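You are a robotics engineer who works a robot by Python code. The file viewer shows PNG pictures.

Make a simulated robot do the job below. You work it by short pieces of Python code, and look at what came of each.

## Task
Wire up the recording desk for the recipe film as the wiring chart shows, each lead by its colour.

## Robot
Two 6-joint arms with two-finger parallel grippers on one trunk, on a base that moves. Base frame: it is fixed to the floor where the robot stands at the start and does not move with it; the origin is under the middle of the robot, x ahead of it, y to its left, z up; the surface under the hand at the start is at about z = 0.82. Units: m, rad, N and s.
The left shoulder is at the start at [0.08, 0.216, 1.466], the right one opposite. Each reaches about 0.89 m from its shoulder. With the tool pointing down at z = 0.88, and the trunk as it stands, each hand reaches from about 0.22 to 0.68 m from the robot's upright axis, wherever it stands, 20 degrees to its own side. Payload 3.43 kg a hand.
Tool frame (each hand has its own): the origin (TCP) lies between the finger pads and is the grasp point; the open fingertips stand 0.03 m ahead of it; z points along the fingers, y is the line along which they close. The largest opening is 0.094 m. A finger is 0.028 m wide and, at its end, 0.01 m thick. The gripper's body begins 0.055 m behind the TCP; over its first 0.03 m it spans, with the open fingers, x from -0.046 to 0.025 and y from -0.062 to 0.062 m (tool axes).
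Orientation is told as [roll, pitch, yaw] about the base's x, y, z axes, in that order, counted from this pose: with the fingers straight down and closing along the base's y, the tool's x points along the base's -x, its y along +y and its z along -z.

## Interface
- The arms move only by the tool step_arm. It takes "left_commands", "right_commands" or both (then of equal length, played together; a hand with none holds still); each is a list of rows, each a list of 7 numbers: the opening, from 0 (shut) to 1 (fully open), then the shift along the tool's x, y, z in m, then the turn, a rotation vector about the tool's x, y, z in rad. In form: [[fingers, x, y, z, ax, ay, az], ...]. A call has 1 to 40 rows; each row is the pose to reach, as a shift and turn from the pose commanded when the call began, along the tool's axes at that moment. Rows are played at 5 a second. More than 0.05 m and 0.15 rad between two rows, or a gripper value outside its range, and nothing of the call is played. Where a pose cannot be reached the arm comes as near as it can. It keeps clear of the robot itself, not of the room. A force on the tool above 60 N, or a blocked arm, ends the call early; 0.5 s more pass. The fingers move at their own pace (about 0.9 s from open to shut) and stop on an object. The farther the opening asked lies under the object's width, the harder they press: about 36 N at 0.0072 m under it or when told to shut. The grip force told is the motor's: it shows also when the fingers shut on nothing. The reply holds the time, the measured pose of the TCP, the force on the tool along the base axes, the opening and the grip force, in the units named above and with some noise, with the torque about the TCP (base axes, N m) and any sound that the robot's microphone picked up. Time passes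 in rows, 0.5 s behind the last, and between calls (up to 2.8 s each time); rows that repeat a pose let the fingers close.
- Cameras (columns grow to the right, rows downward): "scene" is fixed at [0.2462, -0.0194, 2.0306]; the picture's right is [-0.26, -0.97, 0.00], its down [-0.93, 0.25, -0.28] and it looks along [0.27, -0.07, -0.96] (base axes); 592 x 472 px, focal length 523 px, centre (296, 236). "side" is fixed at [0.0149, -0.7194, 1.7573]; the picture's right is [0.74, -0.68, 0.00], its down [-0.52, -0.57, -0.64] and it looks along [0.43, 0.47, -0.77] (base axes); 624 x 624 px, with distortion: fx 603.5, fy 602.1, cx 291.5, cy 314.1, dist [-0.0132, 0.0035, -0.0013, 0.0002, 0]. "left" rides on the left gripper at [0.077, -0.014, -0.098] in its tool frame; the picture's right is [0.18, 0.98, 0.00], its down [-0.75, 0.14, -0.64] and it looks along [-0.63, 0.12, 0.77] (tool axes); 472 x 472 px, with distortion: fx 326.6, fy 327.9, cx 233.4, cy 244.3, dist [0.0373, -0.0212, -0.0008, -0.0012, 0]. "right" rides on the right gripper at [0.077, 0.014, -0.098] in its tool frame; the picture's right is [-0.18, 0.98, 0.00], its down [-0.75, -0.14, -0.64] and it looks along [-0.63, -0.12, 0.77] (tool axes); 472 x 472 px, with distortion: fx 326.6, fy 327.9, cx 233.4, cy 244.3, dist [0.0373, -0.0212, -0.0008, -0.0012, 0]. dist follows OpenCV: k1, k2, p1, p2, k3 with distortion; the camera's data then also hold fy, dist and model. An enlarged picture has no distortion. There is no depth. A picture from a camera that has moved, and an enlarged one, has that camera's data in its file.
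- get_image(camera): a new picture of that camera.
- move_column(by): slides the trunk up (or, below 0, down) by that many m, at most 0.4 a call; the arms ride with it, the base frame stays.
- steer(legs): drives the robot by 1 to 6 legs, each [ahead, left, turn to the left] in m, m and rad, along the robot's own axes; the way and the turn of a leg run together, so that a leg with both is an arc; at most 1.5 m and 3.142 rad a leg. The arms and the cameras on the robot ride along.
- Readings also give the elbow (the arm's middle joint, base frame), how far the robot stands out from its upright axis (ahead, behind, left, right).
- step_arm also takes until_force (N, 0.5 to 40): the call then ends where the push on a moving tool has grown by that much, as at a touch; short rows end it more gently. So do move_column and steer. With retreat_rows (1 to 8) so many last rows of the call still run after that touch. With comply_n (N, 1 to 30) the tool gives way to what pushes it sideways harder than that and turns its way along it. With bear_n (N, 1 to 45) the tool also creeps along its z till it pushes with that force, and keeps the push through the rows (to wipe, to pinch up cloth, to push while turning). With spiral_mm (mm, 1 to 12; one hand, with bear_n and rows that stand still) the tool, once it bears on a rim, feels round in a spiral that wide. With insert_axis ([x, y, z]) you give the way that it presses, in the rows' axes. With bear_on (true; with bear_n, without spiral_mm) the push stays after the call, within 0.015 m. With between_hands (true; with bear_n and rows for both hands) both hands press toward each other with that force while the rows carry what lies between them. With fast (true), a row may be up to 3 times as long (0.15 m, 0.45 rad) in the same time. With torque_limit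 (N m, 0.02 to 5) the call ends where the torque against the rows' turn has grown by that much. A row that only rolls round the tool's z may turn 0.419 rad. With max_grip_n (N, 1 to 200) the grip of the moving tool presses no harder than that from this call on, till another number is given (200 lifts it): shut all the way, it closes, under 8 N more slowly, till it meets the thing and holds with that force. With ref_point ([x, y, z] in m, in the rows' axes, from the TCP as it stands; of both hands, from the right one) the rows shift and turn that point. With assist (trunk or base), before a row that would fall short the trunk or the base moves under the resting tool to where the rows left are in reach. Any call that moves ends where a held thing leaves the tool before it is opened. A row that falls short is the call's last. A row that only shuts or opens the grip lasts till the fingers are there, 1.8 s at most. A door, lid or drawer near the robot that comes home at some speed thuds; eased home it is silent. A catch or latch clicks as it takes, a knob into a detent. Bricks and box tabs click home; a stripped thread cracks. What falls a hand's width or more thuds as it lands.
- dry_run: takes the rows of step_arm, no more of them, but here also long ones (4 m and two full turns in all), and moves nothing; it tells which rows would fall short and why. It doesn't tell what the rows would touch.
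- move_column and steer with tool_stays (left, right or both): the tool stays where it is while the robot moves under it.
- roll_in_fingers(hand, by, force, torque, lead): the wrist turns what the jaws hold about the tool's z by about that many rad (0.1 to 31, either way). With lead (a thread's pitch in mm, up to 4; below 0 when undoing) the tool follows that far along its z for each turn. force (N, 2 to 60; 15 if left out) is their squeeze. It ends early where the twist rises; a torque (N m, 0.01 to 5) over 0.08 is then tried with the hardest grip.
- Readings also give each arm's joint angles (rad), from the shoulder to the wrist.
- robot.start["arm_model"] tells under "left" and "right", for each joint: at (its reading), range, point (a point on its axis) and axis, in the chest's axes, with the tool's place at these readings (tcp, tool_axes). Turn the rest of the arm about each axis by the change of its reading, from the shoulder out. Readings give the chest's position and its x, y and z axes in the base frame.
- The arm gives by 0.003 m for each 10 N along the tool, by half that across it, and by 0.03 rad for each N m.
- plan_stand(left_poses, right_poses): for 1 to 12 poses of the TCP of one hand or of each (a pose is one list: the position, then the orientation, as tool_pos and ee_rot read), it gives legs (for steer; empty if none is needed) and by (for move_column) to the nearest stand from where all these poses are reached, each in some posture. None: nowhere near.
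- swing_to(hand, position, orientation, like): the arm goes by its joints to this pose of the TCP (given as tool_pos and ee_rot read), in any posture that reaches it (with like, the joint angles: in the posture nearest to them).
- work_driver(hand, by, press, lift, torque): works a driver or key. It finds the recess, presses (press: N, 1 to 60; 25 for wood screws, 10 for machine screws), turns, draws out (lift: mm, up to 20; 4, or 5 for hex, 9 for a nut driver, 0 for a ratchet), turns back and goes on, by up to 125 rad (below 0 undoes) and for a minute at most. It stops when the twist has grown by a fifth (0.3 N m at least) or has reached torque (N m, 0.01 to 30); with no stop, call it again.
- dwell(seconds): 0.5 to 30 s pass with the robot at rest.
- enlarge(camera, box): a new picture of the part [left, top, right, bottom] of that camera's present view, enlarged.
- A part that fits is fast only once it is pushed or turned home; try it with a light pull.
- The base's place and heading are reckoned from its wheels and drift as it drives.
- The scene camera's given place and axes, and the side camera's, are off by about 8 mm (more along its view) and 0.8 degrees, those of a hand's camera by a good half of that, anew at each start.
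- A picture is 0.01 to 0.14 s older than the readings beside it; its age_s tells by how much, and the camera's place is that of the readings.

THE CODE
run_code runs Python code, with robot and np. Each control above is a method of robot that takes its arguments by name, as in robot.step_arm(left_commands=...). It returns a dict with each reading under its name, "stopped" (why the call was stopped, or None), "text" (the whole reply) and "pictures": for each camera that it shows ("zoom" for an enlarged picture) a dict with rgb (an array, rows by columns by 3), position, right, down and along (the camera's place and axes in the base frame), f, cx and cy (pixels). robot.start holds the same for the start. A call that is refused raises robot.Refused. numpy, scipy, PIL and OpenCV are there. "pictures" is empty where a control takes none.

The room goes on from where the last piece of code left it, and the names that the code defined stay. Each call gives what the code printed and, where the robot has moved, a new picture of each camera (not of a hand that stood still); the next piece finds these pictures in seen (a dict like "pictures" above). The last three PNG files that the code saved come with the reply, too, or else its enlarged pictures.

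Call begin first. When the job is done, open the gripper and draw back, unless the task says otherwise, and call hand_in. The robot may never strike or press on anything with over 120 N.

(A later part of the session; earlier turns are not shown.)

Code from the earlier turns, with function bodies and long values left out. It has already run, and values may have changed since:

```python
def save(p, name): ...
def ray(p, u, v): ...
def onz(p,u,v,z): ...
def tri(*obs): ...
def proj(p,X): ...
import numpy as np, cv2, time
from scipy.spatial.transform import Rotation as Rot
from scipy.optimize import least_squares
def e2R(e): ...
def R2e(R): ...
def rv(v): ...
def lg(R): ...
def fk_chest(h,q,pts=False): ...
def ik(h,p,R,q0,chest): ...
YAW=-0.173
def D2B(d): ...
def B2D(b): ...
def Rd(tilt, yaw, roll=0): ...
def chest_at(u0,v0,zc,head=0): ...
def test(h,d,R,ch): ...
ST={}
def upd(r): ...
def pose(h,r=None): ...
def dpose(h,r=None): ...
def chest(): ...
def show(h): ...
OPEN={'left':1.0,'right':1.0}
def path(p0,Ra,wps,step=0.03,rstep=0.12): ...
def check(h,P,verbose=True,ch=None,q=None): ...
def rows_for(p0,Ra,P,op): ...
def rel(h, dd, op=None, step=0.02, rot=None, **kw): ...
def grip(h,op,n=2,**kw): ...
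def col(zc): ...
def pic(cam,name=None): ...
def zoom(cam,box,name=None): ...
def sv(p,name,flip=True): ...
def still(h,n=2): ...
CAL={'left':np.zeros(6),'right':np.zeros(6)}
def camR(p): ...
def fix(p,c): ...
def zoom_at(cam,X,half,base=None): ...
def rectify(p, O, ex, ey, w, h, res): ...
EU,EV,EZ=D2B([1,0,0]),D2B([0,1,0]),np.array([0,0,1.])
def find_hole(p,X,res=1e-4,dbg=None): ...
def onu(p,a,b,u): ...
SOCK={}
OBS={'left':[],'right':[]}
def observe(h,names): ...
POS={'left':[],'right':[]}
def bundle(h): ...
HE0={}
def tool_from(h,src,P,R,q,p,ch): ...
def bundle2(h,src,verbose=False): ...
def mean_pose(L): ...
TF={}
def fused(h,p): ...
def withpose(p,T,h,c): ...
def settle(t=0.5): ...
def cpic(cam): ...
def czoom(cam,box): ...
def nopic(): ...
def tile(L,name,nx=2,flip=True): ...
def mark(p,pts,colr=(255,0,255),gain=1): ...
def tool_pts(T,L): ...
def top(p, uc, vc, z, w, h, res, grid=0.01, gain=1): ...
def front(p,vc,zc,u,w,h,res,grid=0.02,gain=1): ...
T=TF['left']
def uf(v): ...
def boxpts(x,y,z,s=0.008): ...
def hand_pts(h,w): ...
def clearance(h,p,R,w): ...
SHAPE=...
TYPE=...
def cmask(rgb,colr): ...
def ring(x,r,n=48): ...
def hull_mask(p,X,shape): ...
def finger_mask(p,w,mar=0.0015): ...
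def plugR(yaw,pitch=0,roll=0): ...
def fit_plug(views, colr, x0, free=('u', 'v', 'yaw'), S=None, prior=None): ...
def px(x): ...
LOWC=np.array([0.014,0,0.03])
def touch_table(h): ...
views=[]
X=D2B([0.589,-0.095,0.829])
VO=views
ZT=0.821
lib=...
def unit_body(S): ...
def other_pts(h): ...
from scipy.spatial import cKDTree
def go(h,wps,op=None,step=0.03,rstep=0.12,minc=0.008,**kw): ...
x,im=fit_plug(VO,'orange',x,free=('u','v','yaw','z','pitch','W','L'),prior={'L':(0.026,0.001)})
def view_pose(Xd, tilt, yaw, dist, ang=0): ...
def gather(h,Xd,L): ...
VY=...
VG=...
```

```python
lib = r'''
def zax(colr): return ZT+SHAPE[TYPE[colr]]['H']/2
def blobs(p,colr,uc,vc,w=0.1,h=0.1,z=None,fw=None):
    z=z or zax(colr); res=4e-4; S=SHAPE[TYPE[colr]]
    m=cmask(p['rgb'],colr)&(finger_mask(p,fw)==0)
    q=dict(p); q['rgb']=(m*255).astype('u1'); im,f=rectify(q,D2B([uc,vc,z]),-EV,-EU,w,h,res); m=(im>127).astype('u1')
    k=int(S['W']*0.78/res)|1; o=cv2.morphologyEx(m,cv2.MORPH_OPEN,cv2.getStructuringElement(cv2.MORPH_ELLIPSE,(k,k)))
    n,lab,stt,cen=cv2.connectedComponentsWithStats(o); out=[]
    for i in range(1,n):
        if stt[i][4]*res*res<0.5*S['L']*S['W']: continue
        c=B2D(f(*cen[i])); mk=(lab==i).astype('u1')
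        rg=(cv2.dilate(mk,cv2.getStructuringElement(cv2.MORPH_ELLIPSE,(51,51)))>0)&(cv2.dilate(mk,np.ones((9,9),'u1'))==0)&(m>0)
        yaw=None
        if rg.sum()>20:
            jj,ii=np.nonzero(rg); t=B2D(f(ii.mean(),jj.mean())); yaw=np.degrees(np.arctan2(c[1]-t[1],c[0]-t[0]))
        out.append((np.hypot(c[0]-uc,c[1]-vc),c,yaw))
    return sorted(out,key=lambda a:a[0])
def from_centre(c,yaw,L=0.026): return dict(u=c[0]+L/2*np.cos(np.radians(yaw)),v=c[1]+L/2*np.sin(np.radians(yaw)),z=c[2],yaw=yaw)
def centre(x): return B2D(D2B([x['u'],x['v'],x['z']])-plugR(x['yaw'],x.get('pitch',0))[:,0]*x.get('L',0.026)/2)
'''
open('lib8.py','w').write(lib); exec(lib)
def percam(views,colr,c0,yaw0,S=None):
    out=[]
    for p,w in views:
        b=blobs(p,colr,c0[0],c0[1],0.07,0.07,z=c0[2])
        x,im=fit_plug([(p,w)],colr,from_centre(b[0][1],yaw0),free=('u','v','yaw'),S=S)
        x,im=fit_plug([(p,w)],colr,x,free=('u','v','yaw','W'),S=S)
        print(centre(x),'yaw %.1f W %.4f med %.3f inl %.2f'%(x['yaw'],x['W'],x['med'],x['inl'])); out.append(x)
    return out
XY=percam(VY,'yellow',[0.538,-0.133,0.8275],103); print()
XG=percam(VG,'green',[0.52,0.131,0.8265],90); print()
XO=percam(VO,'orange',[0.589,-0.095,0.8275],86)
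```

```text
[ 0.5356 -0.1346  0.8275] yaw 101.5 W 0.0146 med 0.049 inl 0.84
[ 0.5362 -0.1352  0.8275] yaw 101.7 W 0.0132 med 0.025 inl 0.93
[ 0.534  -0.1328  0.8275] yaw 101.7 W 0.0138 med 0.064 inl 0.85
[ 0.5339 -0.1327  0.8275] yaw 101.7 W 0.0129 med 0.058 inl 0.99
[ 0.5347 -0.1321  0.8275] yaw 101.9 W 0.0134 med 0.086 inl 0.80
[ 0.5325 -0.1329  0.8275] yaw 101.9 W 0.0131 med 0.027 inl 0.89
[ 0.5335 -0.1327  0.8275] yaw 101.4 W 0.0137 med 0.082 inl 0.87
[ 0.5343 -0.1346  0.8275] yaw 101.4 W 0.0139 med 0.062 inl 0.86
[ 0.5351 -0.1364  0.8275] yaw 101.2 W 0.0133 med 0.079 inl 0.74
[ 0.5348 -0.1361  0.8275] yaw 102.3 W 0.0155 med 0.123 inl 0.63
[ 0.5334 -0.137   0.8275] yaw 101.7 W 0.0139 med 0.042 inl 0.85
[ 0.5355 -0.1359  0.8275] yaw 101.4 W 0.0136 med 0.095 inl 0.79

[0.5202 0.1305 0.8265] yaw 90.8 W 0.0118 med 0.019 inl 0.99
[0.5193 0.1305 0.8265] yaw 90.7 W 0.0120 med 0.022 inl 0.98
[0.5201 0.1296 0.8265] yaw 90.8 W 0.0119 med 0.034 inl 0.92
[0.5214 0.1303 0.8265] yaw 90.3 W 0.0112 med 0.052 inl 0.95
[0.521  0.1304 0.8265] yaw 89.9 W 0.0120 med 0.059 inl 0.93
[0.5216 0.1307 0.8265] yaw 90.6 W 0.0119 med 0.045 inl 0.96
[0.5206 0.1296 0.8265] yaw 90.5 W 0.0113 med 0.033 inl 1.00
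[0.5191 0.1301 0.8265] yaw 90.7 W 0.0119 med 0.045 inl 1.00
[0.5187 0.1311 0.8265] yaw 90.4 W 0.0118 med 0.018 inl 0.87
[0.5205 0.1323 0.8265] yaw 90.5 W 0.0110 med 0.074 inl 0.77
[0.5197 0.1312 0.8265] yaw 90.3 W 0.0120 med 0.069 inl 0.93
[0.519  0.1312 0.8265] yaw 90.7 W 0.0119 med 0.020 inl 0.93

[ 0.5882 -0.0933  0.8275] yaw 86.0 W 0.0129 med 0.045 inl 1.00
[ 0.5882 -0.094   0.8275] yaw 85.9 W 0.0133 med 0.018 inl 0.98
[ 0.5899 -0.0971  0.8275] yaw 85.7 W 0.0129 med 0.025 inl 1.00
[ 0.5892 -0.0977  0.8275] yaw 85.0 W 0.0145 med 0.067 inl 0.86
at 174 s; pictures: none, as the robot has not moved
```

```python
def bundle3(h,extra):
    O=[(k,p,uv,tool_from(h,'tfc',*POS[h][i][0],POS[h][i][1],p,CH0)) for k,p,uv,i in OBS[h] if k!='hub_monitor']
    init={k:SOCK[k] for k,_,_,_ in O}; wt=[0.55]*len(O)
    for name,views,xs in extra:
        for (p,w),x in zip(views,xs):
            X=D2B(centre(x)); O.append((name,{a:b for a,b in p.items() if a!='rgb'},proj(p,X)[0],p['T'])); init[name]=X; wt.append(1)
    names=sorted(init); wt=np.array(wt)
    def res(x):
        out=[]
        for (k,p,uv,t),w in zip(O,wt):
            X=x[6+3*names.index(k):9+3*names.index(k)]; q=withpose(p,t,h,x[:6])
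            out.append(w*(proj(q,X)[0]-uv)/p['f']*np.linalg.norm(X-q['position'])*1000)
        return np.r_[np.concatenate(out),x[:3]/0.007*0.3,x[3:6]/0.004*0.3]
    s=least_squares(res,np.r_[CAL[h],np.concatenate([init[k] for k in names])],x_scale=1e-3)
    r=s.fun[:-6].reshape(-1,2)/wt[:,None]; print(h,'rot',np.degrees(s.x[:3]).round(2),'cam',HE0[h][0]+s.x[3:6],'rms sock',r[wt<1].std(0).round(2),'plug',r[wt==1].std(0).round(2),'sd',np.sqrt(np.diag(np.linalg.inv(s.jac.T@s.jac)))[:6]*0.3)
    for j,k in enumerate(names): print('  ',k,B2D(s.x[6+3*j:9+3*j]))
    return s.x[:6],{k:s.x[6+3*j:9+3*j] for j,k in enumerate(names)}
CH0=(np.array([0.0372,-0.0843,1.4651]),np.array([[0.9858,-0.168,-0.0002],[0.168,0.9858,0.0],[0.0002,0.0,1.0]]).T)
print(chest())
cR_,sR_=bundle3('right',[('Y',VY,XY),('O',VO,XO)]); cL_,sL_=bundle3('left',[('G',VG,XG)])
```

```text
(array([ 0.0365, -0.0847,  1.4196]), array([[ 0.9858,  0.168 ,  0.    ],
       [-0.168 ,  0.9858,  0.    ],
       [ 0.    ,  0.    ,  1.    ]]))
right rot [-0.07 -0.37  0.49] cam [ 0.0764  0.0172 -0.1019] rms sock [0.31 0.25] plug [0.52 0.4 ] sd [0.0023 0.0022 0.0028 0.0004 0.0005 0.0008]
   O [ 0.5873 -0.0968  0.8262]
   Y [ 0.5336 -0.1347  0.8257]
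   rec_disk [ 0.6673 -0.358   0.8606]
   rec_mic [ 0.6674 -0.278   0.8601]
   rec_power [ 0.666  -0.1981  0.8608]
   rec_vin [ 0.6672 -0.2377  0.8601]
   rec_vout [ 0.6679 -0.3183  0.8601]
left rot [ 0.08 -0.01 -0.36] cam [ 0.072  -0.0171 -0.0944] rms sock [0.28 0.24] plug [0.32 0.29] sd [0.0025 0.0023 0.0036 0.0005 0.0005 0.0009]
   G [0.5205 0.1309 0.8262]
   hub_camera [0.6645 0.0688 0.8602]
   hub_lamp [0.6647 0.0288 0.8603]
   hub_recorder [ 0.665  -0.0112  0.8604]
   lamp_power [0.6636 0.1537 0.8602]
at 174 s; pictures: none, as the robot has not moved
```

```python
CAL['right']=cR_; CAL['left']=cL_; ZT=0.820
for s in (sR_,sL_): SOCK.update({k:v for k,v in s.items() if len(k)>1})
def uf(v): return 0.665-0.0085*v
for k,v in dict(remote_out=0.393,cam_remote=0.319,cam_video=0.279,cam_power=0.239,hub_monitor=-0.0512,mic_out=-0.1245,mon_power=-0.4445,mon_video=-0.4845,disk_data=-0.579).items(): SOCK[k]=D2B([uf(v),v,0.8602])
NY=0.5
VY=[(withpose(p,p['T'],'right',CAL['right']),w) for p,w in VY]; VG=[(withpose(p,p['T'],'left',CAL['left']),w) for p,w in VG]
for views,colr,xs,z in [(VY,'yellow',XY,0.8262),(VG,'green',XG,0.8258)]:
    R_=[]
    for vw,x0 in zip(views,xs):
        x,_=fit_plug([vw],colr,dict(x0,z=z),free=('u','v','yaw')); x,_=fit_plug([vw],colr,x,free=('u','v','yaw','W','L'),prior={'L':(0.026,0.002)}); R_.append((x['W']*1e3,x['L']*1e3))
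    print(colr,np.round(R_,1).T)
lib = r'''
LOWC=np.array([0.014,0,0.03])
def grasp_pose(x,tilt=24,margin=0.002,zc=0.0008):
    R=Rd(tilt,x['yaw']); a=plugR(x['yaw'])[:,0]
    back=0.028*np.cos(np.radians(tilt))+margin
    c=D2B([x['u'],x['v'],ZT+zc])-a*back
    return B2D(c-R@LOWC),R
def aim(h,d,R,n=2,tol=0.00025,**kw):
    # correct the fused pose onto the target by small relative moves
    for i in range(n):
        settle(); cpic(h); p,Ra=TF[h]; e=D2B(d)-p; w=lg(Ra.T@R)
        if np.linalg.norm(e)<tol and np.linalg.norm(w)<0.003: return
        assert np.linalg.norm(e)<0.02,e
        r=upd(robot.step_arm(**{h+'_commands':[[OPEN[h]]+list(map(float,Ra.T@e))+list(map(float,w))]*2},**kw))
    settle(); cpic(h)
PL={}
def hover(h,colr,c,yaw,tilt=24,up=0.035,via=[],gap=0.013):
    x=from_centre([c[0],c[1],zax(colr)],yaw); d,R=grasp_pose(x,tilt)
    go(h,via+[(d+[0,0,up],R)],op=(SHAPE[TYPE[colr]]['W']+gap)/0.094); settle()
    return look_plug(h,colr,c,yaw)
def look_plug(h,colr,c,yaw,auto=True):
    p=zoom_at(h,D2B([c[0],c[1],zax(colr)]),55); w=ST[h+'_width']
    if auto:
        b=blobs(p,colr,c[0],c[1],0.07,0.07,fw=w)
        if b: c=b[0][1]
    x,im=fit_plug([(p,w)],colr,from_centre([c[0],c[1],zax(colr)],yaw),free=('u','v','yaw')); px(x); sv(im[0],'a.png')
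    PL[h]=dict(colr=colr,x=x); return x
'''
open('lib9.py','w').write(lib); exec(lib)
go('left',[([0.52,0.38,0.98],Rd(24,0))],op=0.35)
col(1.38)
x=hover('right','orange',[0.5873,-0.0968],86,via=[([0.55,-0.2,0.93],Rd(24,60))])
```

```text
yellow [[14.6 13.3 13.9 13.  13.5 13.2 13.8 14.  13.4 15.6 14.1 13.7]
 [25.9 26.2 26.1 26.5 26.6 24.1 25.9 25.7 25.  18.2 26.2 25. ]]
green [[11.9 12.  11.9 11.3 12.  12.  11.3 11.9 11.9 11.1 12.  12. ]
 [26.2 26.1 25.9 26.1 26.4 26.1 26.3 25.9 25.3 26.  25.9 25.4]]
{'pitch': 0, 'roll': 0, 'L': 0.026, 'W': 0.013, 'H': 0.013, 'u': 0.5883, 'v': -0.0837, 'z': 0.8265, 'yaw': 85.4733, 'med': 0.0736, 'inl': 0.9626, 'n': 107}
at 181 s; pictures: scene, right, left, side, a.png
```

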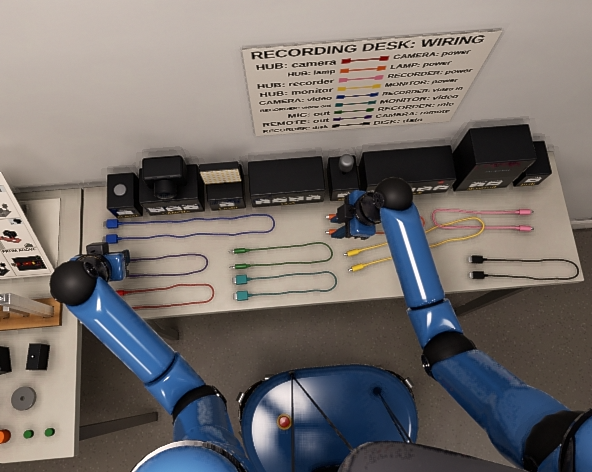

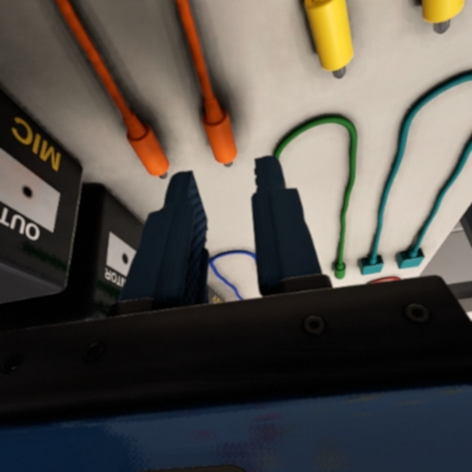

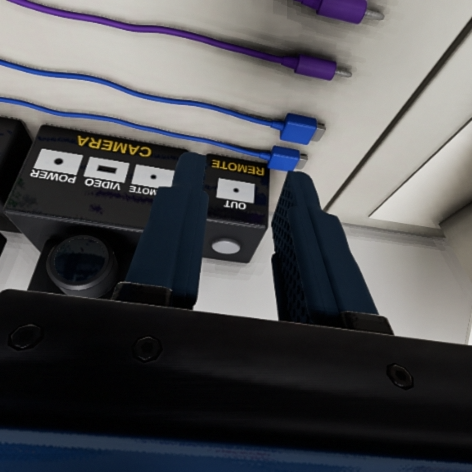

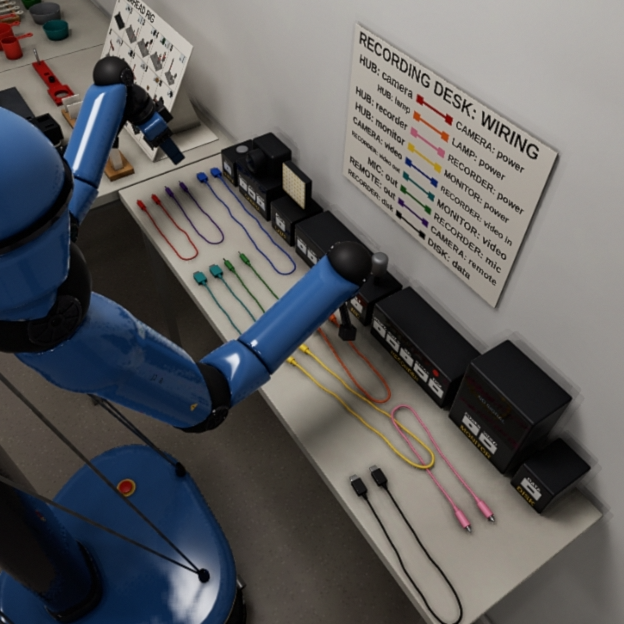

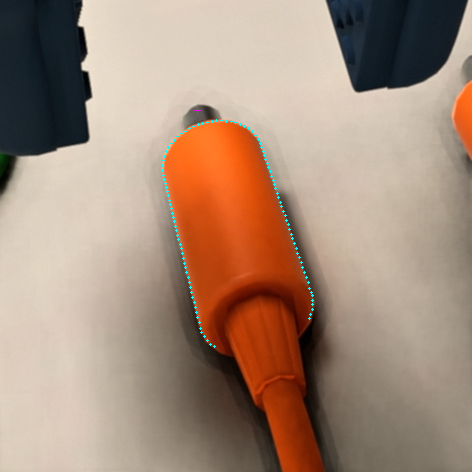

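```python
lib = r'''
def rrect(x,W,H,r,n=8):
    U=[];O=[]
    for sy in(-1,1):
        for sz in(-1,1):
            for t in np.linspace(0,np.pi/2,n):
                U.append((x,sy/2,sz/2)); O.append((0,sy*r*(np.cos(t)-1),sz*r*(np.sin(t)-1)))
    return np.array(U),np.array(O)
def unit_body(S):
    r=S['r']; Us=[];Os=[]
    for x,dx,ins in [(0,0,S['bf']),(0,-S['bf']*.3,S['bf']*.3),(0,-S['bf'],0),(-1,S['br'],0),(-1,S['br']*.3,S['br']*.3),(-1,0,S['br'])]:
        U,O=rrect(x,S['W'],S['H'],max(r-ins,1e-4)); O=O-np.sign(U)*[0,ins,ins]; O[:,0]=dx; Us.append(U);Os.append(O)
    return np.vstack(Us),np.vstack(Os)
SHAPE['barrel'].update(r=0.0047,bf=0.0002,br=0.001,pin=0.009); SHAPE['jack'].update(r=0.004,bf=0.0006,br=0.001)
SHAPE['hdmi'].update(r=0.002,bf=0.0006,br=0.001); SHAPE['usb'].update(r=0.002,bf=0.0006,br=0.001)
def descend(h,tilt=24,margin=0.002,minc=0.004,touch=True):
    x=PL[h]['x']; d,R=grasp_pose(x,tilt,margin); PL[h]['tilt']=tilt
    c=[c for c in clearance(h,D2B(d),R,ST[h+'_width']) if c[1:]!=('finger','table')][0]; print('clear',c); assert c[0]>minc
    go(h,[(d+[0,0,0.018],R)],minc=0.003); aim(h,d+[0,0,0.018],R)
    r=rel(h,[0,0,-0.014],step=0.003,until_force=3.5)
    if r['stopped']: raise RuntimeError('early touch')
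    if touch:
        r=rel(h,[0,0,-0.007],step=0.0006,until_force=2.5); settle(); cpic(h); T=TF[h]
        print('corner z %.4f'%(T[0]+T[1]@LOWC)[2],'F',ST[h+'_mean force']); rel(h,[0,0,0.0008])
    else: rel(h,[0,0,-0.004],step=0.001,until_force=3.0)
    settle(); cpic(h); T=TF[h]; print('corner',B2D(T[0]+T[1]@LOWC),'want',B2D(D2B(d)+R@LOWC),'F',ST[h+'_mean force'])
def plug_in_tool(x,T): return T[1].T@(D2B([x['u'],x['v'],x['z']])-T[0]), T[1].T@plugR(x['yaw'],x['pitch'],x['roll'])
def plug_in_world(g,T):
    p=B2D(T[0]+T[1]@g[0]); M=rv([0,0,-YAW])@T[1]@g[1]; e=Rot.from_matrix(M).as_euler('xyz',degrees=True)
    return dict(u=p[0],v=p[1],z=p[2],yaw=e[2],pitch=-e[1],roll=e[0])
'''
open('lib10.py','w').write(lib); exec(lib)
x=look_plug('right','orange',[0.5873,-0.0968],86)
descend('right')
p=zoom_at('right',D2B(centre(x)),45)
x2,im=fit_plug([(p,ST['right_width'])],'orange',x,free=('u','v','yaw')); px(x2); sv(im[0],'a.png'); print(plug_in_tool(x2,p['T']))
```

```text
{'pitch': 0, 'roll': 0, 'L': 0.026, 'W': 0.013, 'H': 0.013, 'u': 0.5885, 'v': -0.0844, 'z': 0.8265, 'yaw': 84.8375, 'med': 0.2012, 'inl': 0.6814, 'n': 113}
clear (0.0361, 'body', 'mic')
corner z 0.8205 F [-1.1, -0.8, 1.84]
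corner [ 0.5851 -0.1137  0.8205] want [ 0.586  -0.1118  0.8208] F [-1.41, -0.74, 2.07]
{'pitch': 0, 'roll': 0, 'L': 0.026, 'W': 0.013, 'H': 0.013, 'u': 0.5887, 'v': -0.0835, 'z': 0.8265, 'yaw': 85.1601, 'med': 0.1771, 'inl': 0.6392, 'n': 97}
(array([-0.0163, -0.0011,  0.0368]), array([[-0.915 ,  0.0011, -0.4035],
       [-0.0002,  1.    ,  0.0032],
       [ 0.4035,  0.003 , -0.915 ]]))
at 190 s; pictures: scene, right, side, a.png
```

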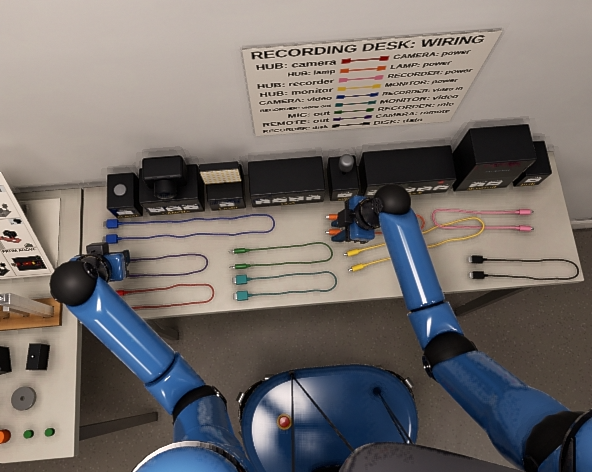

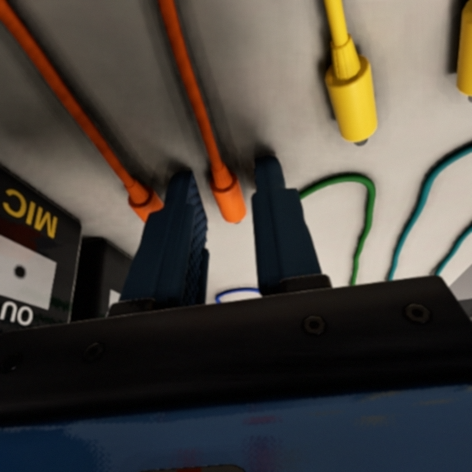

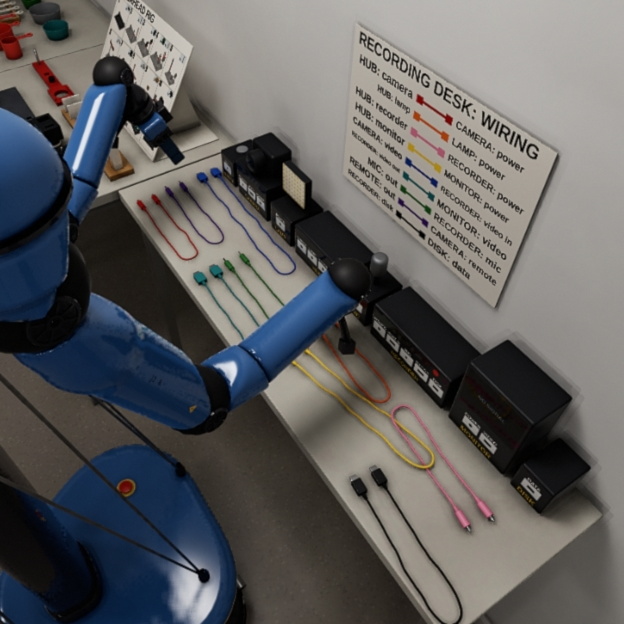

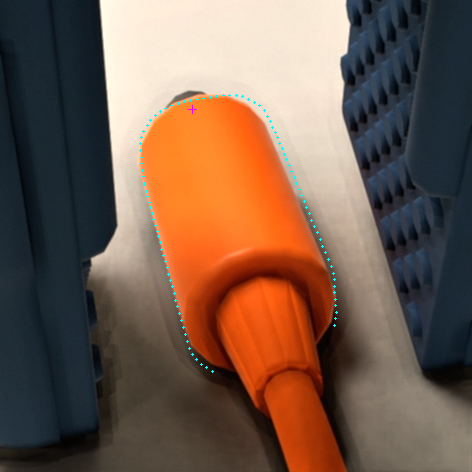

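```python
def rep(h,tag=''):
    settle(); p=cpic(h); T=TF[h]; a,b=fk_chest(h,ST[h+'_joint angles']); cp,cR=chest()
    print(tag,'fused',B2D(T[0]),'tool',B2D(ST[h+'_tool_pos']),'fk',B2D(cp+cR@a),'zc',cp,'F',ST[h+'_mean force'])
rep('right','0')
for d in [(0,0,.001),(0,0,.001),(0,0,.001),(0,0,.002),(0,.001,0),(0,.001,0),(0,-.0005,0),(0,-.0005,0),(.001,0,0),(-.0005,0,0),(0,0,-.0005),(0,0,-.0005)]:
    rel('right',d); rep('right',str(d))
nopic()
```

```text
0 fused [ 0.5854 -0.113   0.8536] tool [ 0.585  -0.1126  0.8538] fk [ 0.586  -0.113   0.8541] zc [ 0.0373 -0.0856  1.38  ] F [-0.97, -0.92, 2.08]
(0, 0, 0.001) fused [ 0.5852 -0.1131  0.8536] tool [ 0.585  -0.1126  0.8538] fk [ 0.5856 -0.1131  0.854 ] zc [ 0.0373 -0.0856  1.38  ] F [-0.82, -0.93, 1.83]
(0, 0, 0.001) fused [ 0.5852 -0.1124  0.8543] tool [ 0.5855 -0.1131  0.8538] fk [ 0.5854 -0.1121  0.8544] zc [ 0.0378 -0.0855  1.38  ] F [0.4, 0.33, 0.11]
(0, 0, 0.001) fused [ 0.5861 -0.1125  0.8554] tool [ 0.5872 -0.1125  0.855 ] fk [ 0.5853 -0.1121  0.8555] zc [ 0.0377 -0.0855  1.38  ] F [0.11, 0.04, -0.14]
(0, 0, 0.002) fused [ 0.5863 -0.1126  0.8571] tool [ 0.5866 -0.1133  0.8573] fk [ 0.5865 -0.1118  0.8583] zc [ 0.0377 -0.0855  1.38  ] F [-0.27, -0.26, -0.19]
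(0, 0.001, 0) fused [ 0.5864 -0.1111  0.8582] tool [ 0.5863 -0.1114  0.8584] fk [ 0.5871 -0.1107  0.8593] zc [ 0.0377 -0.0855  1.38  ] F [0.31, -0.26, -0.16]
(0, 0.001, 0) fused [ 0.5864 -0.1111  0.8582] tool [ 0.5863 -0.1114  0.8584] fk [ 0.5871 -0.1107  0.8593] zc [ 0.0377 -0.0855  1.38  ] F [-0.05, -0.32, -0.32]
(0, -0.0005, 0) fused [ 0.5864 -0.1111  0.8582] tool [ 0.5863 -0.1114  0.8584] fk [ 0.5871 -0.1107  0.8593] zc [ 0.0377 -0.0855  1.38  ] F [0.31, -0.27, -0.26]
(0, -0.0005, 0) fused [ 0.5864 -0.1111  0.8582] tool [ 0.5863 -0.1114  0.8584] fk [ 0.5871 -0.1107  0.8593] zc [ 0.0377 -0.0855  1.38  ] F [-0.09, -0.05, 0.27]
(0.001, 0, 0) fused [ 0.5863 -0.1111  0.8575] tool [ 0.5865 -0.1114  0.8581] fk [ 0.5866 -0.1108  0.858 ] zc [ 0.0377 -0.0855  1.38  ] F [0.34, 0.44, -0.03]
(-0.0005, 0, 0) fused [ 0.5869 -0.1112  0.8578] tool [ 0.5862 -0.1122  0.8579] fk [ 0.5871 -0.1107  0.8578] zc [ 0.0377 -0.0855  1.38  ] F [-0.05, -0.35, 0.02]
(0, 0, -0.0005) fused [ 0.5869 -0.1112  0.8578] tool [ 0.5862 -0.1122  0.8579] fk [ 0.5871 -0.1107  0.8578] zc [ 0.0377 -0.0855  1.38  ] F [0.51, -0.09, 0.16]
(0, 0, -0.0005) fused [ 0.5856 -0.1108  0.8558] tool [ 0.5855 -0.1109  0.8552] fk [ 0.5858 -0.111   0.8561] zc [ 0.0377 -0.0855  1.38  ] F [0.26, 0.3, 0.24]
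at 201 s; pictures: scene, side, a.png
```

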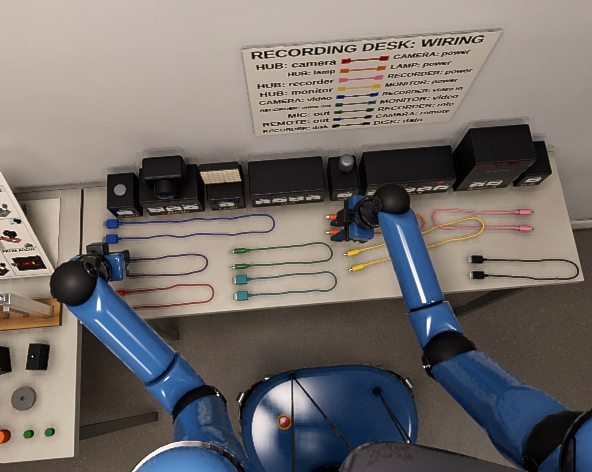

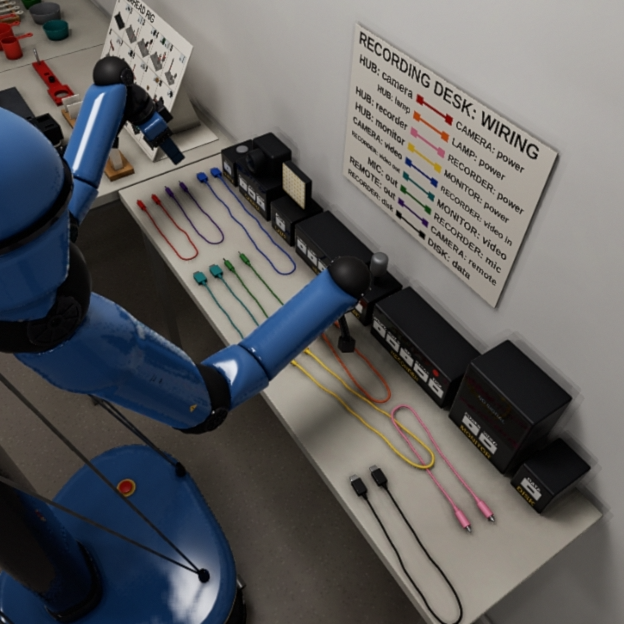

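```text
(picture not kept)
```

```python
lib = r'''
def unit_body(S):
    Us=[];Os=[]
    for x,dx,ins in [(0,0,S['bf']),(0,-S['bf']*.3,S['bf']*.3),(0,-S['bf'],0),(-1,S['br'],0),(-1,S['br']*.3,S['br']*.3),(-1,0,S['br'])]:
        if S['kind']=='ell':
            U=ring(x,0.5); O=ring(dx,-ins)
        else:
            U,O=rrect(x,S['W'],S['H'],max(S['r']-ins,1e-4)); O=O-np.sign(U)*[0,ins,ins]; O[:,0]=dx
        Us.append(U);Os.append(O)
    return np.vstack(Us),np.vstack(Os)
'''
open('lib11.py','w').write(lib); exec(lib)
p=zoom_at('right',D2B(centre(x)),45); VI=(p,ST['right_width'])
for views,colr,xs,z,W in [(VY,'yellow',XY,0.8265,0.013),(VG,'green',XG,0.826,0.0115)]:
  for S in [dict(kind='ell',W=W,H=W),dict(kind='ell',W=W,H=W*1.08),dict(kind='ell',W=W,H=W*1.15),dict(kind='ell',W=W*1.04,H=W*1.04),dict(kind='box',W=W,H=W,r=W*0.42),dict(kind='box',W=W,H=W*1.1,r=W*0.47)]:
    S=dict(SHAPE[TYPE[colr]],**S); R_=[]
    for vw,x0 in zip(views,xs):
        x0={k:x0[k] for k in('u','v','yaw')}
        y,_=fit_plug([vw],colr,dict(x0,z=z),free=('u','v','yaw'),S=S); R_.append(y['med'])
    print(colr,S['kind'],'%.4f %.4f'%(S['W'],S['H']),np.round(R_,2),np.mean(R_).round(3))
S=dict(SHAPE['barrel'],kind='ell',H=0.0145)
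y,im=fit_plug([VI],'orange',dict(u=x['u'],v=x['v'],z=0.827,yaw=86),free=('u','v','yaw','W','H'),S=S); px(y)
y,im2=fit_plug([VY[9]],'yellow',{k:XY[9][k] for k in('u','v','yaw','z')},free=('u','v','yaw'),S=S); px(y)
tile([im[0],im2[0]],'a.png')
```

```text
yellow ell 0.0130 0.0130 [0.68 0.12 0.26 0.05 0.07 0.09 0.2  0.23 0.21 0.63 0.16 0.1 ] 0.234
yellow ell 0.0130 0.0140 [0.47 0.06 0.08 0.06 0.06 0.05 0.18 0.09 0.14 0.6  0.13 0.1 ] 0.169
yellow ell 0.0130 0.0149 [0.22 0.03 0.12 0.08 0.06 0.03 0.1  0.1  0.1  0.65 0.1  0.13] 0.143
yellow ell 0.0135 0.0135 [0.46 0.13 0.12 0.16 0.09 0.08 0.12 0.09 0.08 0.48 0.09 0.08] 0.165
yellow box 0.0130 0.0130 [0.35 0.16 0.1  0.19 0.09 0.1  0.07 0.07 0.13 0.57 0.08 0.1 ] 0.168
yellow box 0.0130 0.0143 [0.13 0.17 0.06 0.2  0.09 0.07 0.12 0.09 0.17 0.71 0.1  0.14] 0.172
green ell 0.0115 0.0115 [0.1  0.19 0.09 0.07 0.11 0.14 0.08 0.17 0.19 0.14 0.17 0.2 ] 0.139
green ell 0.0115 0.0124 [0.08 0.13 0.12 0.08 0.11 0.12 0.09 0.05 0.02 0.14 0.18 0.02] 0.096
green ell 0.0115 0.0132 [0.14 0.08 0.07 0.09 0.12 0.1  0.09 0.12 0.21 0.18 0.19 0.13] 0.127
green ell 0.0120 0.0120 [0.04 0.03 0.03 0.08 0.05 0.04 0.25 0.04 0.03 0.31 0.06 0.02] 0.082
green box 0.0115 0.0115 [0.12 0.06 0.08 0.15 0.12 0.04 0.27 0.14 0.15 0.18 0.12 0.13] 0.13
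green box 0.0115 0.0127 [0.11 0.11 0.11 0.11 0.12 0.06 0.15 0.11 0.32 0.17 0.13 0.19] 0.139
{'pitch': 0, 'roll': 0, 'L': 0.026, 'W': 0.0129, 'H': 0.014, 'u': 0.588, 'v': -0.0849, 'z': 0.827, 'yaw': 85.5573, 'med': 0.0437, 'inl': 0.9684, 'n': 95}
{'pitch': 0, 'roll': 0, 'L': 0.026, 'W': 0.013, 'H': 0.0145, 'u': 0.5346, 'v': -0.1203, 'yaw': 93.1664, 'z': np.float64(0.8275), 'med': 0.6463, 'inl': 0.3529, 'n': 102}
at 201 s; pictures: a.png
```

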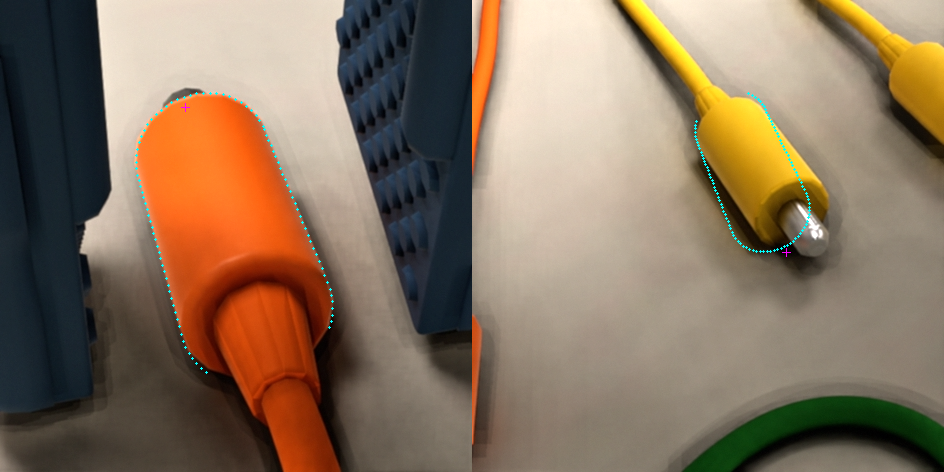

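```python
SHAPE['barrel'].update(kind='ell',W=0.013,H=0.0143); SHAPE['jack'].update(kind='ell',W=0.012,H=0.012)
lib = r'''
def trim(h,margin=0.002,n=5,zc=0.0010):
    colr=PL[h]['colr']; tilt=PL[h]['tilt']
    for i in range(n):
        settle(); x=PL[h]['x']; p=zoom_at(h,D2B(centre(x)),48)
        x,im=fit_plug([(p,ST[h+'_width'])],colr,dict(u=x['u'],v=x['v'],z=zax(colr),yaw=x['yaw']),free=('u','v','yaw'),prior={'yaw':(PL[h]['yaw0'],1.0)})
        PL[h]['x']=x; d,R=grasp_pose(x,tilt,margin,zc); T=p['T']
        e=B2D((D2B(d)+R@LOWC)-(T[0]+T[1]@LOWC)); a=B2D(plugR(x['yaw'])[:,0]); al=e@a; la=e[1]*a[0]-e[0]*a[1]
        Fz=ST[h+'_mean force'][2]
        print('trim along %.1f lat %.1f z %.1f Fz %.1f inl %.2f dyaw %.1f'%(al*1e3,la*1e3,e[2]*1e3,Fz,x['inl'],x['yaw']-dpose(h)[1][1]))
        assert np.linalg.norm(e)<0.008
        if abs(al)<0.0008 and abs(la)<0.0009 and abs(e[2])<0.0007 and Fz<1.2: break
        if i==n-1: break
        if Fz>=1.2: e[2]=max(e[2],0.0006)
        rel(h,e*0.8)
    sv(im[0],'a.png'); PL[h]['g_open']=plug_in_tool(x,T); return x
def inhand(h,free=('u','v','z'),pri=None,name='a.png',half=42):
    # measure the held plug; fit is made in a level frame that rides with the tool
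    colr=PL[h]['colr']; g=PL[h]['g']; settle(); base=cpic(h); T=base['T']
    p=zoom_at(h,T[0]+T[1]@(g[0]-g[1][:,0]*0.012),half,base)
    Tv=(D2B([0.5,0,1.0]),Rd(PL[h]['tilt'],0)); q=withpose(p,Tv,h,CAL[h]); x0=plug_in_world(g,Tv)
    prior={k:(x0[k],s) for k,s in (pri or {}).items()}
    x,im=fit_plug([(q,ST[h+'_width']+0.004)],colr,x0,free=free,prior=prior)
    print('inhand d(mm) along %.2f lat %.2f up %.2f pitch %.1f yaw %.1f roll %.1f inl %.2f n %d w %.4f'%((x['u']-x0['u'])*1e3,(x['v']-x0['v'])*1e3,(x['z']-x0['z'])*1e3,x['pitch'],x['yaw'],x['roll'],x['inl'],x['n'],ST[h+'_width']))
    if name: sv(im[0],name)
    PL[h]['im']=im[0]; PL[h]['q']=q
    return plug_in_tool(x,Tv)
def close(h):
    grip(h,0.0,1); settle(); print('width',ST[h+'_width'],'force',ST[h+'_gripper_force'],'F',ST[h+'_mean force'])
    g=PL[h]['g_open']; t=g[0].copy(); t[1]=0; a=g[1][:,0].copy(); a[1]=0; a/=np.linalg.norm(a); y=np.array([0,1.,0])
    PL[h]['g']=(t,np.array([a,y,np.cross(a,y)]).T)
    PL[h]['g']=inhand(h,('u','v','yaw'),{'yaw':1.0}); print('plug in tool',PL[h]['g'][0])
'''
open('lib12.py','w').write(lib); exec(lib)
PL['right']['yaw0']=85.6
trim('right')
close('right'); A=PL['right']['im']
rel('right',[0,0,0.02],step=0.004)
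g=inhand('right',('u','v','yaw')); B=PL['right']['im']
g=inhand('right',('u','v','z','yaw','pitch'))
tile([A,B],'a.png')
```

```text
trim along -1.3 lat -0.4 z -1.7 Fz 0.3 inl 0.98 dyaw 0.5
trim along -0.5 lat 0.8 z -0.4 Fz -0.2 inl 0.99 dyaw 0.5
width 0.0112 force 35.7 F [0.41, -0.07, -0.12]
inhand d(mm) along 0.79 lat -0.25 up 0.00 pitch 0.2 yaw -0.0 roll 0.0 inl 0.83 n 24 w 0.0112
plug in tool [-0.0138 -0.0003  0.0359]
inhand d(mm) along -0.84 lat -0.70 up 0.00 pitch 0.2 yaw 2.7 roll 0.0 inl 0.62 n 24 w 0.0112
inhand d(mm) along 1750.79 lat -250.89 up -1042.12 pitch -28.7 yaw -9.0 roll 0.0 inl 0.45 n 65 w 0.0112
at 207 s; pictures: scene, right, side, a.png
```

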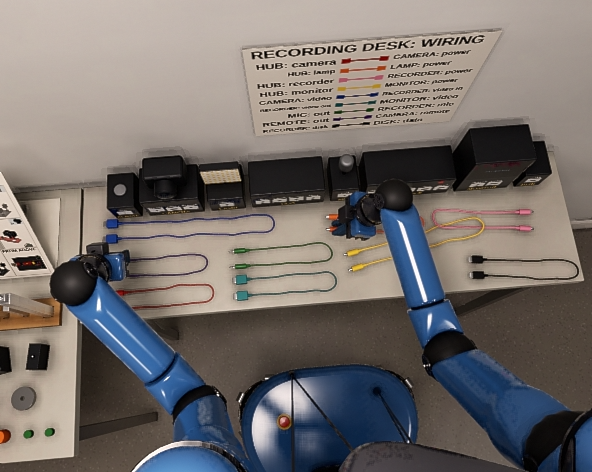

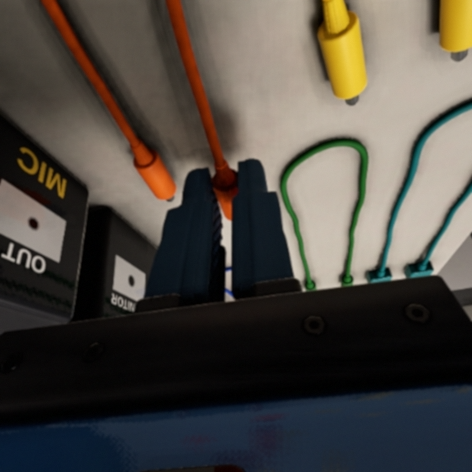

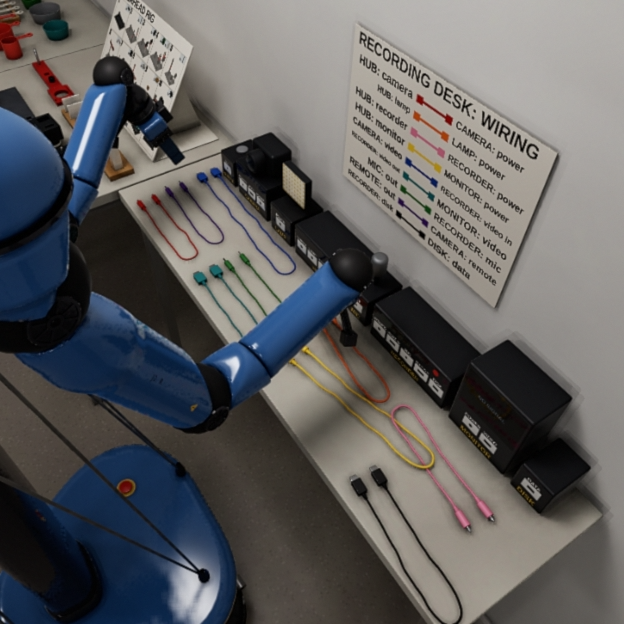

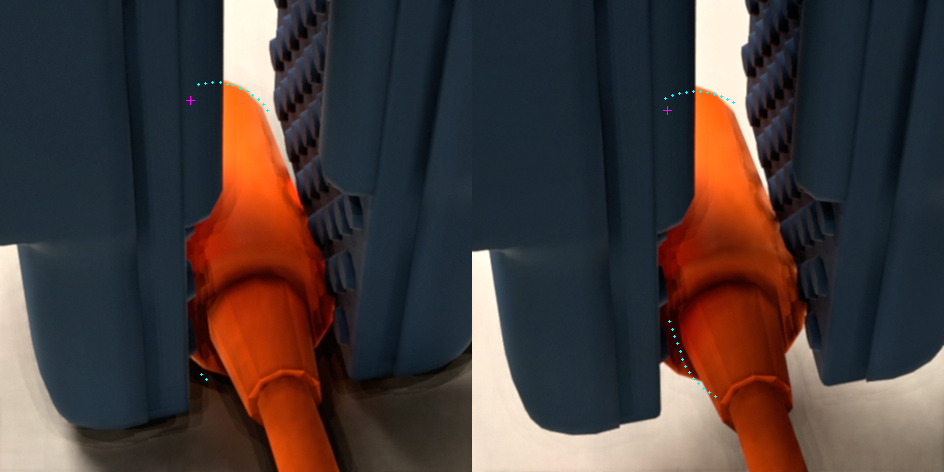

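```python
lib = r'''
def nominal_g(h):
    g=PL[h]['g_open']; t=g[0].copy(); t[1]=0; a=g[1][:,0].copy(); a[1]=0; a/=np.linalg.norm(a); y=np.array([0,1.,0])
    return (t,np.array([a,y,np.cross(a,y)]).T)
def ins_pose(h,X,gap,dv=0,dz=0):
    # gap: distance of the pin tip from the socket face
    g=PL[h]['g']; S=SHAPE[TYPE[PL[h]['colr']]]; Rp=plugR(NY); R=Rp@g[1].T
    return B2D(X-Rp[:,0]*(gap+S['pin'])+EV*dv+EZ*dz-R@g[0]),R
def grip_view(h):
    settle(); box={'right':[185,150,275,240],'left':[200,150,290,240]}[h]
    return czoom(h,box)
def close(h):
    grip(h,0.0,1); settle(); print('width',ST[h+'_width'],'force',ST[h+'_gripper_force'],'F',ST[h+'_mean force'])
    PL[h]['g']=nominal_g(h); PL[h]['ref']=grip_view(h); print('plug in tool',PL[h]['g'][0])
def slip(h):
    a=PL[h]['ref']; b=grip_view(h); colr=PL[h]['colr']
    ma,mb=cmask(a['rgb'],colr),cmask(b['rgb'],colr)
    ta=np.nonzero(ma.sum(1)>4)[0]; tb=np.nonzero(mb.sum(1)>4)[0]
    print('slip: top rows',ta.max() if len(ta) else None,tb.max() if len(tb) else None,'w',ST[h+'_width'])
    return [a,b]
'''
open('lib13.py','w').write(lib); exec(lib)
h='right'; PL[h]['g']=nominal_g(h); print(PL[h]['g']); PL[h]['ref']=grip_view(h)
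d,R=ins_pose(h,SOCK['lamp_power'],0.015)
for zc in (1.38,1.34,1.30):
    ch=(np.array([0.0373,-0.0856,zc]),chest()[1]); print(zc,ik(h,D2B(d+[0.025,0,0]),R,ST['right_joint angles'],ch),ik('left',D2B([0.57,0.27,0.89]),Rd(40,-65),ST['left_joint angles'],ch))
nopic()
```

```text
(array([-0.0131,  0.    ,  0.0356]), array([[-0.9149,  0.    , -0.4037],
       [ 0.    ,  1.    ,  0.    ],
       [ 0.4037,  0.    , -0.9149]]))
1.38 (array([-0.8067,  1.0113,  0.    ,  0.2101, -0.363 , -0.9527,  0.9733]), np.float64(0.002048834676582077), np.float64(0.1751649364767276)) (array([ 0.5754,  0.2904,  0.    ,  1.4077,  0.7046, -1.7603, -1.5983]), np.float64(7.696391634576785e-05), np.float64(0.24682640959637658))
1.34 (array([-0.8069,  0.8685,  0.    ,  0.6316, -0.3143, -1.2191,  0.8694]), np.float64(1.5315063634792814e-05), np.float64(0.5967354683105406)) (array([ 0.5753,  0.2988,  0.    ,  1.521 ,  0.7237, -1.8523, -1.5163]), np.float64(2.2760479131100327e-05), np.float64(0.15485643455164544))
1.3 (array([-0.8069,  0.8427,  0.    ,  0.8077, -0.3011, -1.3623,  0.822 ]), np.float64(9.169105315562113e-05), np.float64(0.6448293908448133)) (array([ 0.5753,  0.3202,  0.    ,  1.617 ,  0.7504, -1.9393, -1.4329]), np.float64(5.629177433691879e-06), np.float64(0.06781378934701077))
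at 207 s; pictures: scene, side, a.png
```

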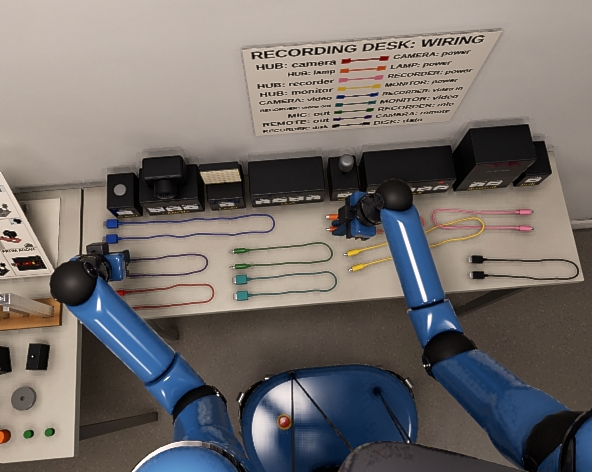

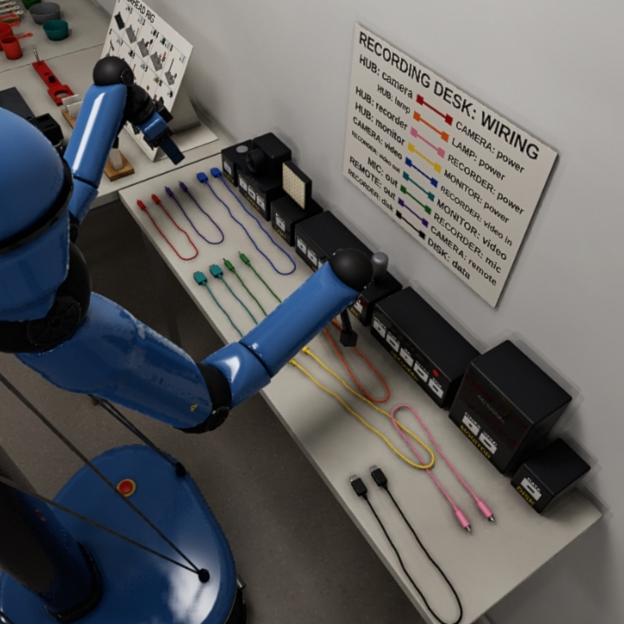

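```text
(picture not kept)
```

```python
go('left',[([0.56,0.42,0.92],Rd(35,-20))],op=1.0)
col(1.33)
d,R=ins_pose(h,SOCK['lamp_power'],0.02,dz=0.015)
go(h,[([0.595,-0.08,0.90],Rd(24,86)),([0.60,0.10,0.90],Rd(24,70)),(d,R)],step=0.015,rstep=0.08)
show(h); slip(h)
go('left',[([0.60,0.29,0.885],Rd(40,-70))],op=1.0)
settle(); cpic(h); T=TF[h]; g=PL[h]['g']; Xp=T[0]+T[1]@g[0]
p=zoom_at('left',Xp,45); x0=plug_in_world(g,T); px(x0)
sv(mark(p,[Xp,Xp+T[1]@g[1][:,0]*0.009,SOCK['lamp_power']]),'a.png')
```

```text
right uvz [0.6097 0.1525 0.9023] tilt,yaw,roll [24.1  0.5  0.1] F(desk) [0.1 0.1 0.3] w 0.0113 g 35.8 q [-0.84  0.75  0.    0.93 -0.31 -1.4   0.85] zc 1.3321 stop None
slip: top rows 368 368 w 0.0109
Traceback (most recent call last):
  File "code32", line 7, in <module>
    go('left',[([0.60,0.29,0.885],Rd(40,-70))],op=1.0)
    ~~^^^^^^^^^^^^^^^^^^^^^^^^^^^^^^^^^^^^^^^^^^^^^^^^
RuntimeError: too close (-0.0013, 'finger', 'camera')
at 217 s; pictures: scene, right, left, side, 494_zoom.png
```

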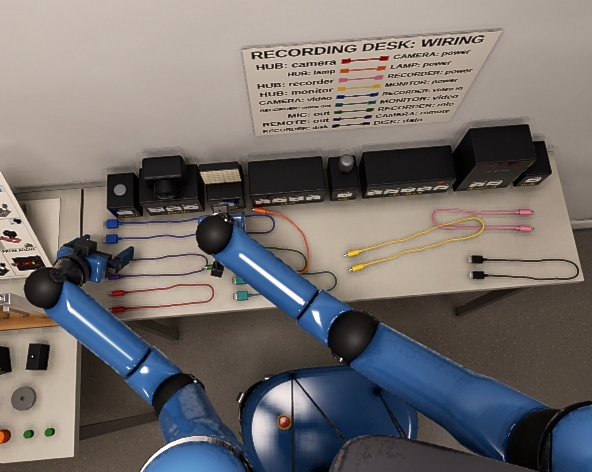

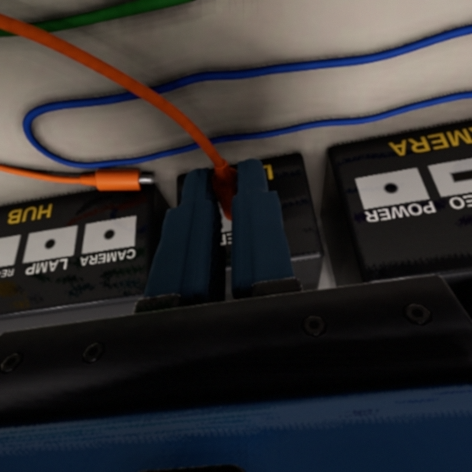

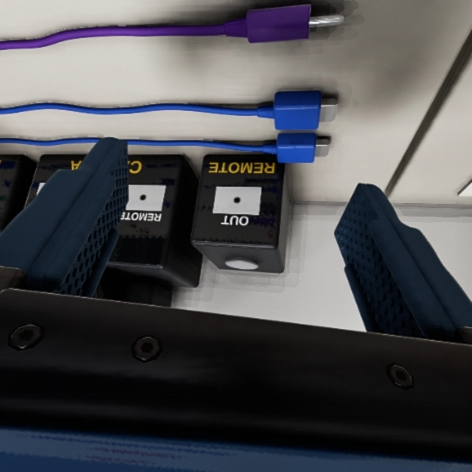

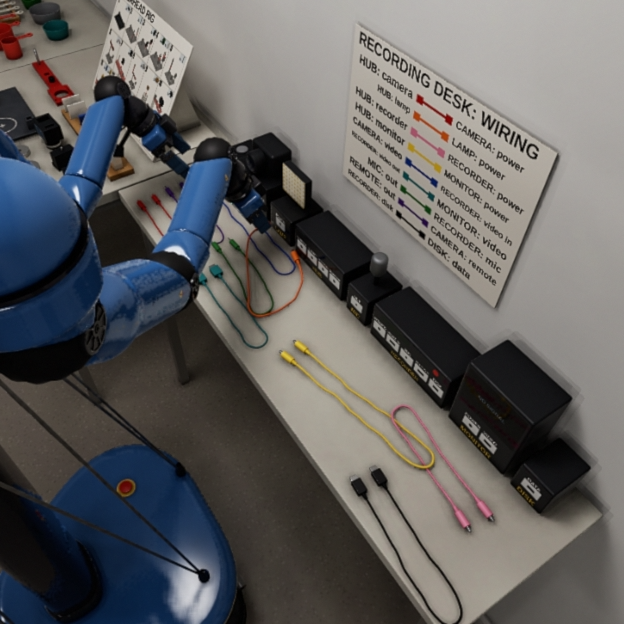

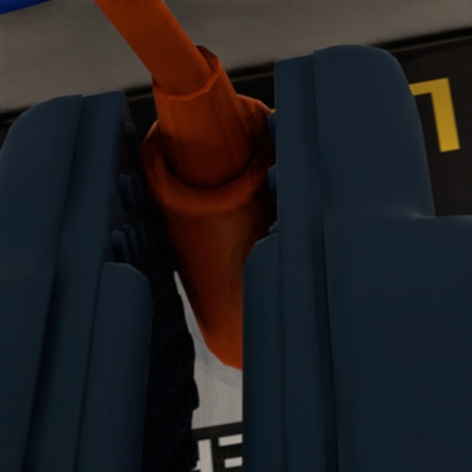

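```python
sz=zoom('scene',[190,175,370,319]); sv(sz,'a.png',False)
s2=zoom('side',[190,190,350,350]); sv(s2,'b.png',False)
go('left',[([0.585,0.29,0.885],Rd(40,-65))],op=0.7)
settle(); cpic(h); T=TF[h]; g=PL[h]['g']; Xp=T[0]+T[1]@g[0]
p=zoom_at('left',Xp,45); x0=plug_in_world(g,T); px(x0)
sv(mark(p,[Xp,Xp+T[1]@g[1][:,0]*0.009,SOCK['lamp_power']]),'c.png')
```

```text
{'u': np.float64(0.6353), 'v': np.float64(0.1522), 'z': np.float64(0.8751), 'yaw': np.float64(0.5058), 'pitch': np.float64(0.1973), 'roll': np.float64(0.025)}
at 220 s; pictures: scene, left, side, a.png, b.png, c.png
```

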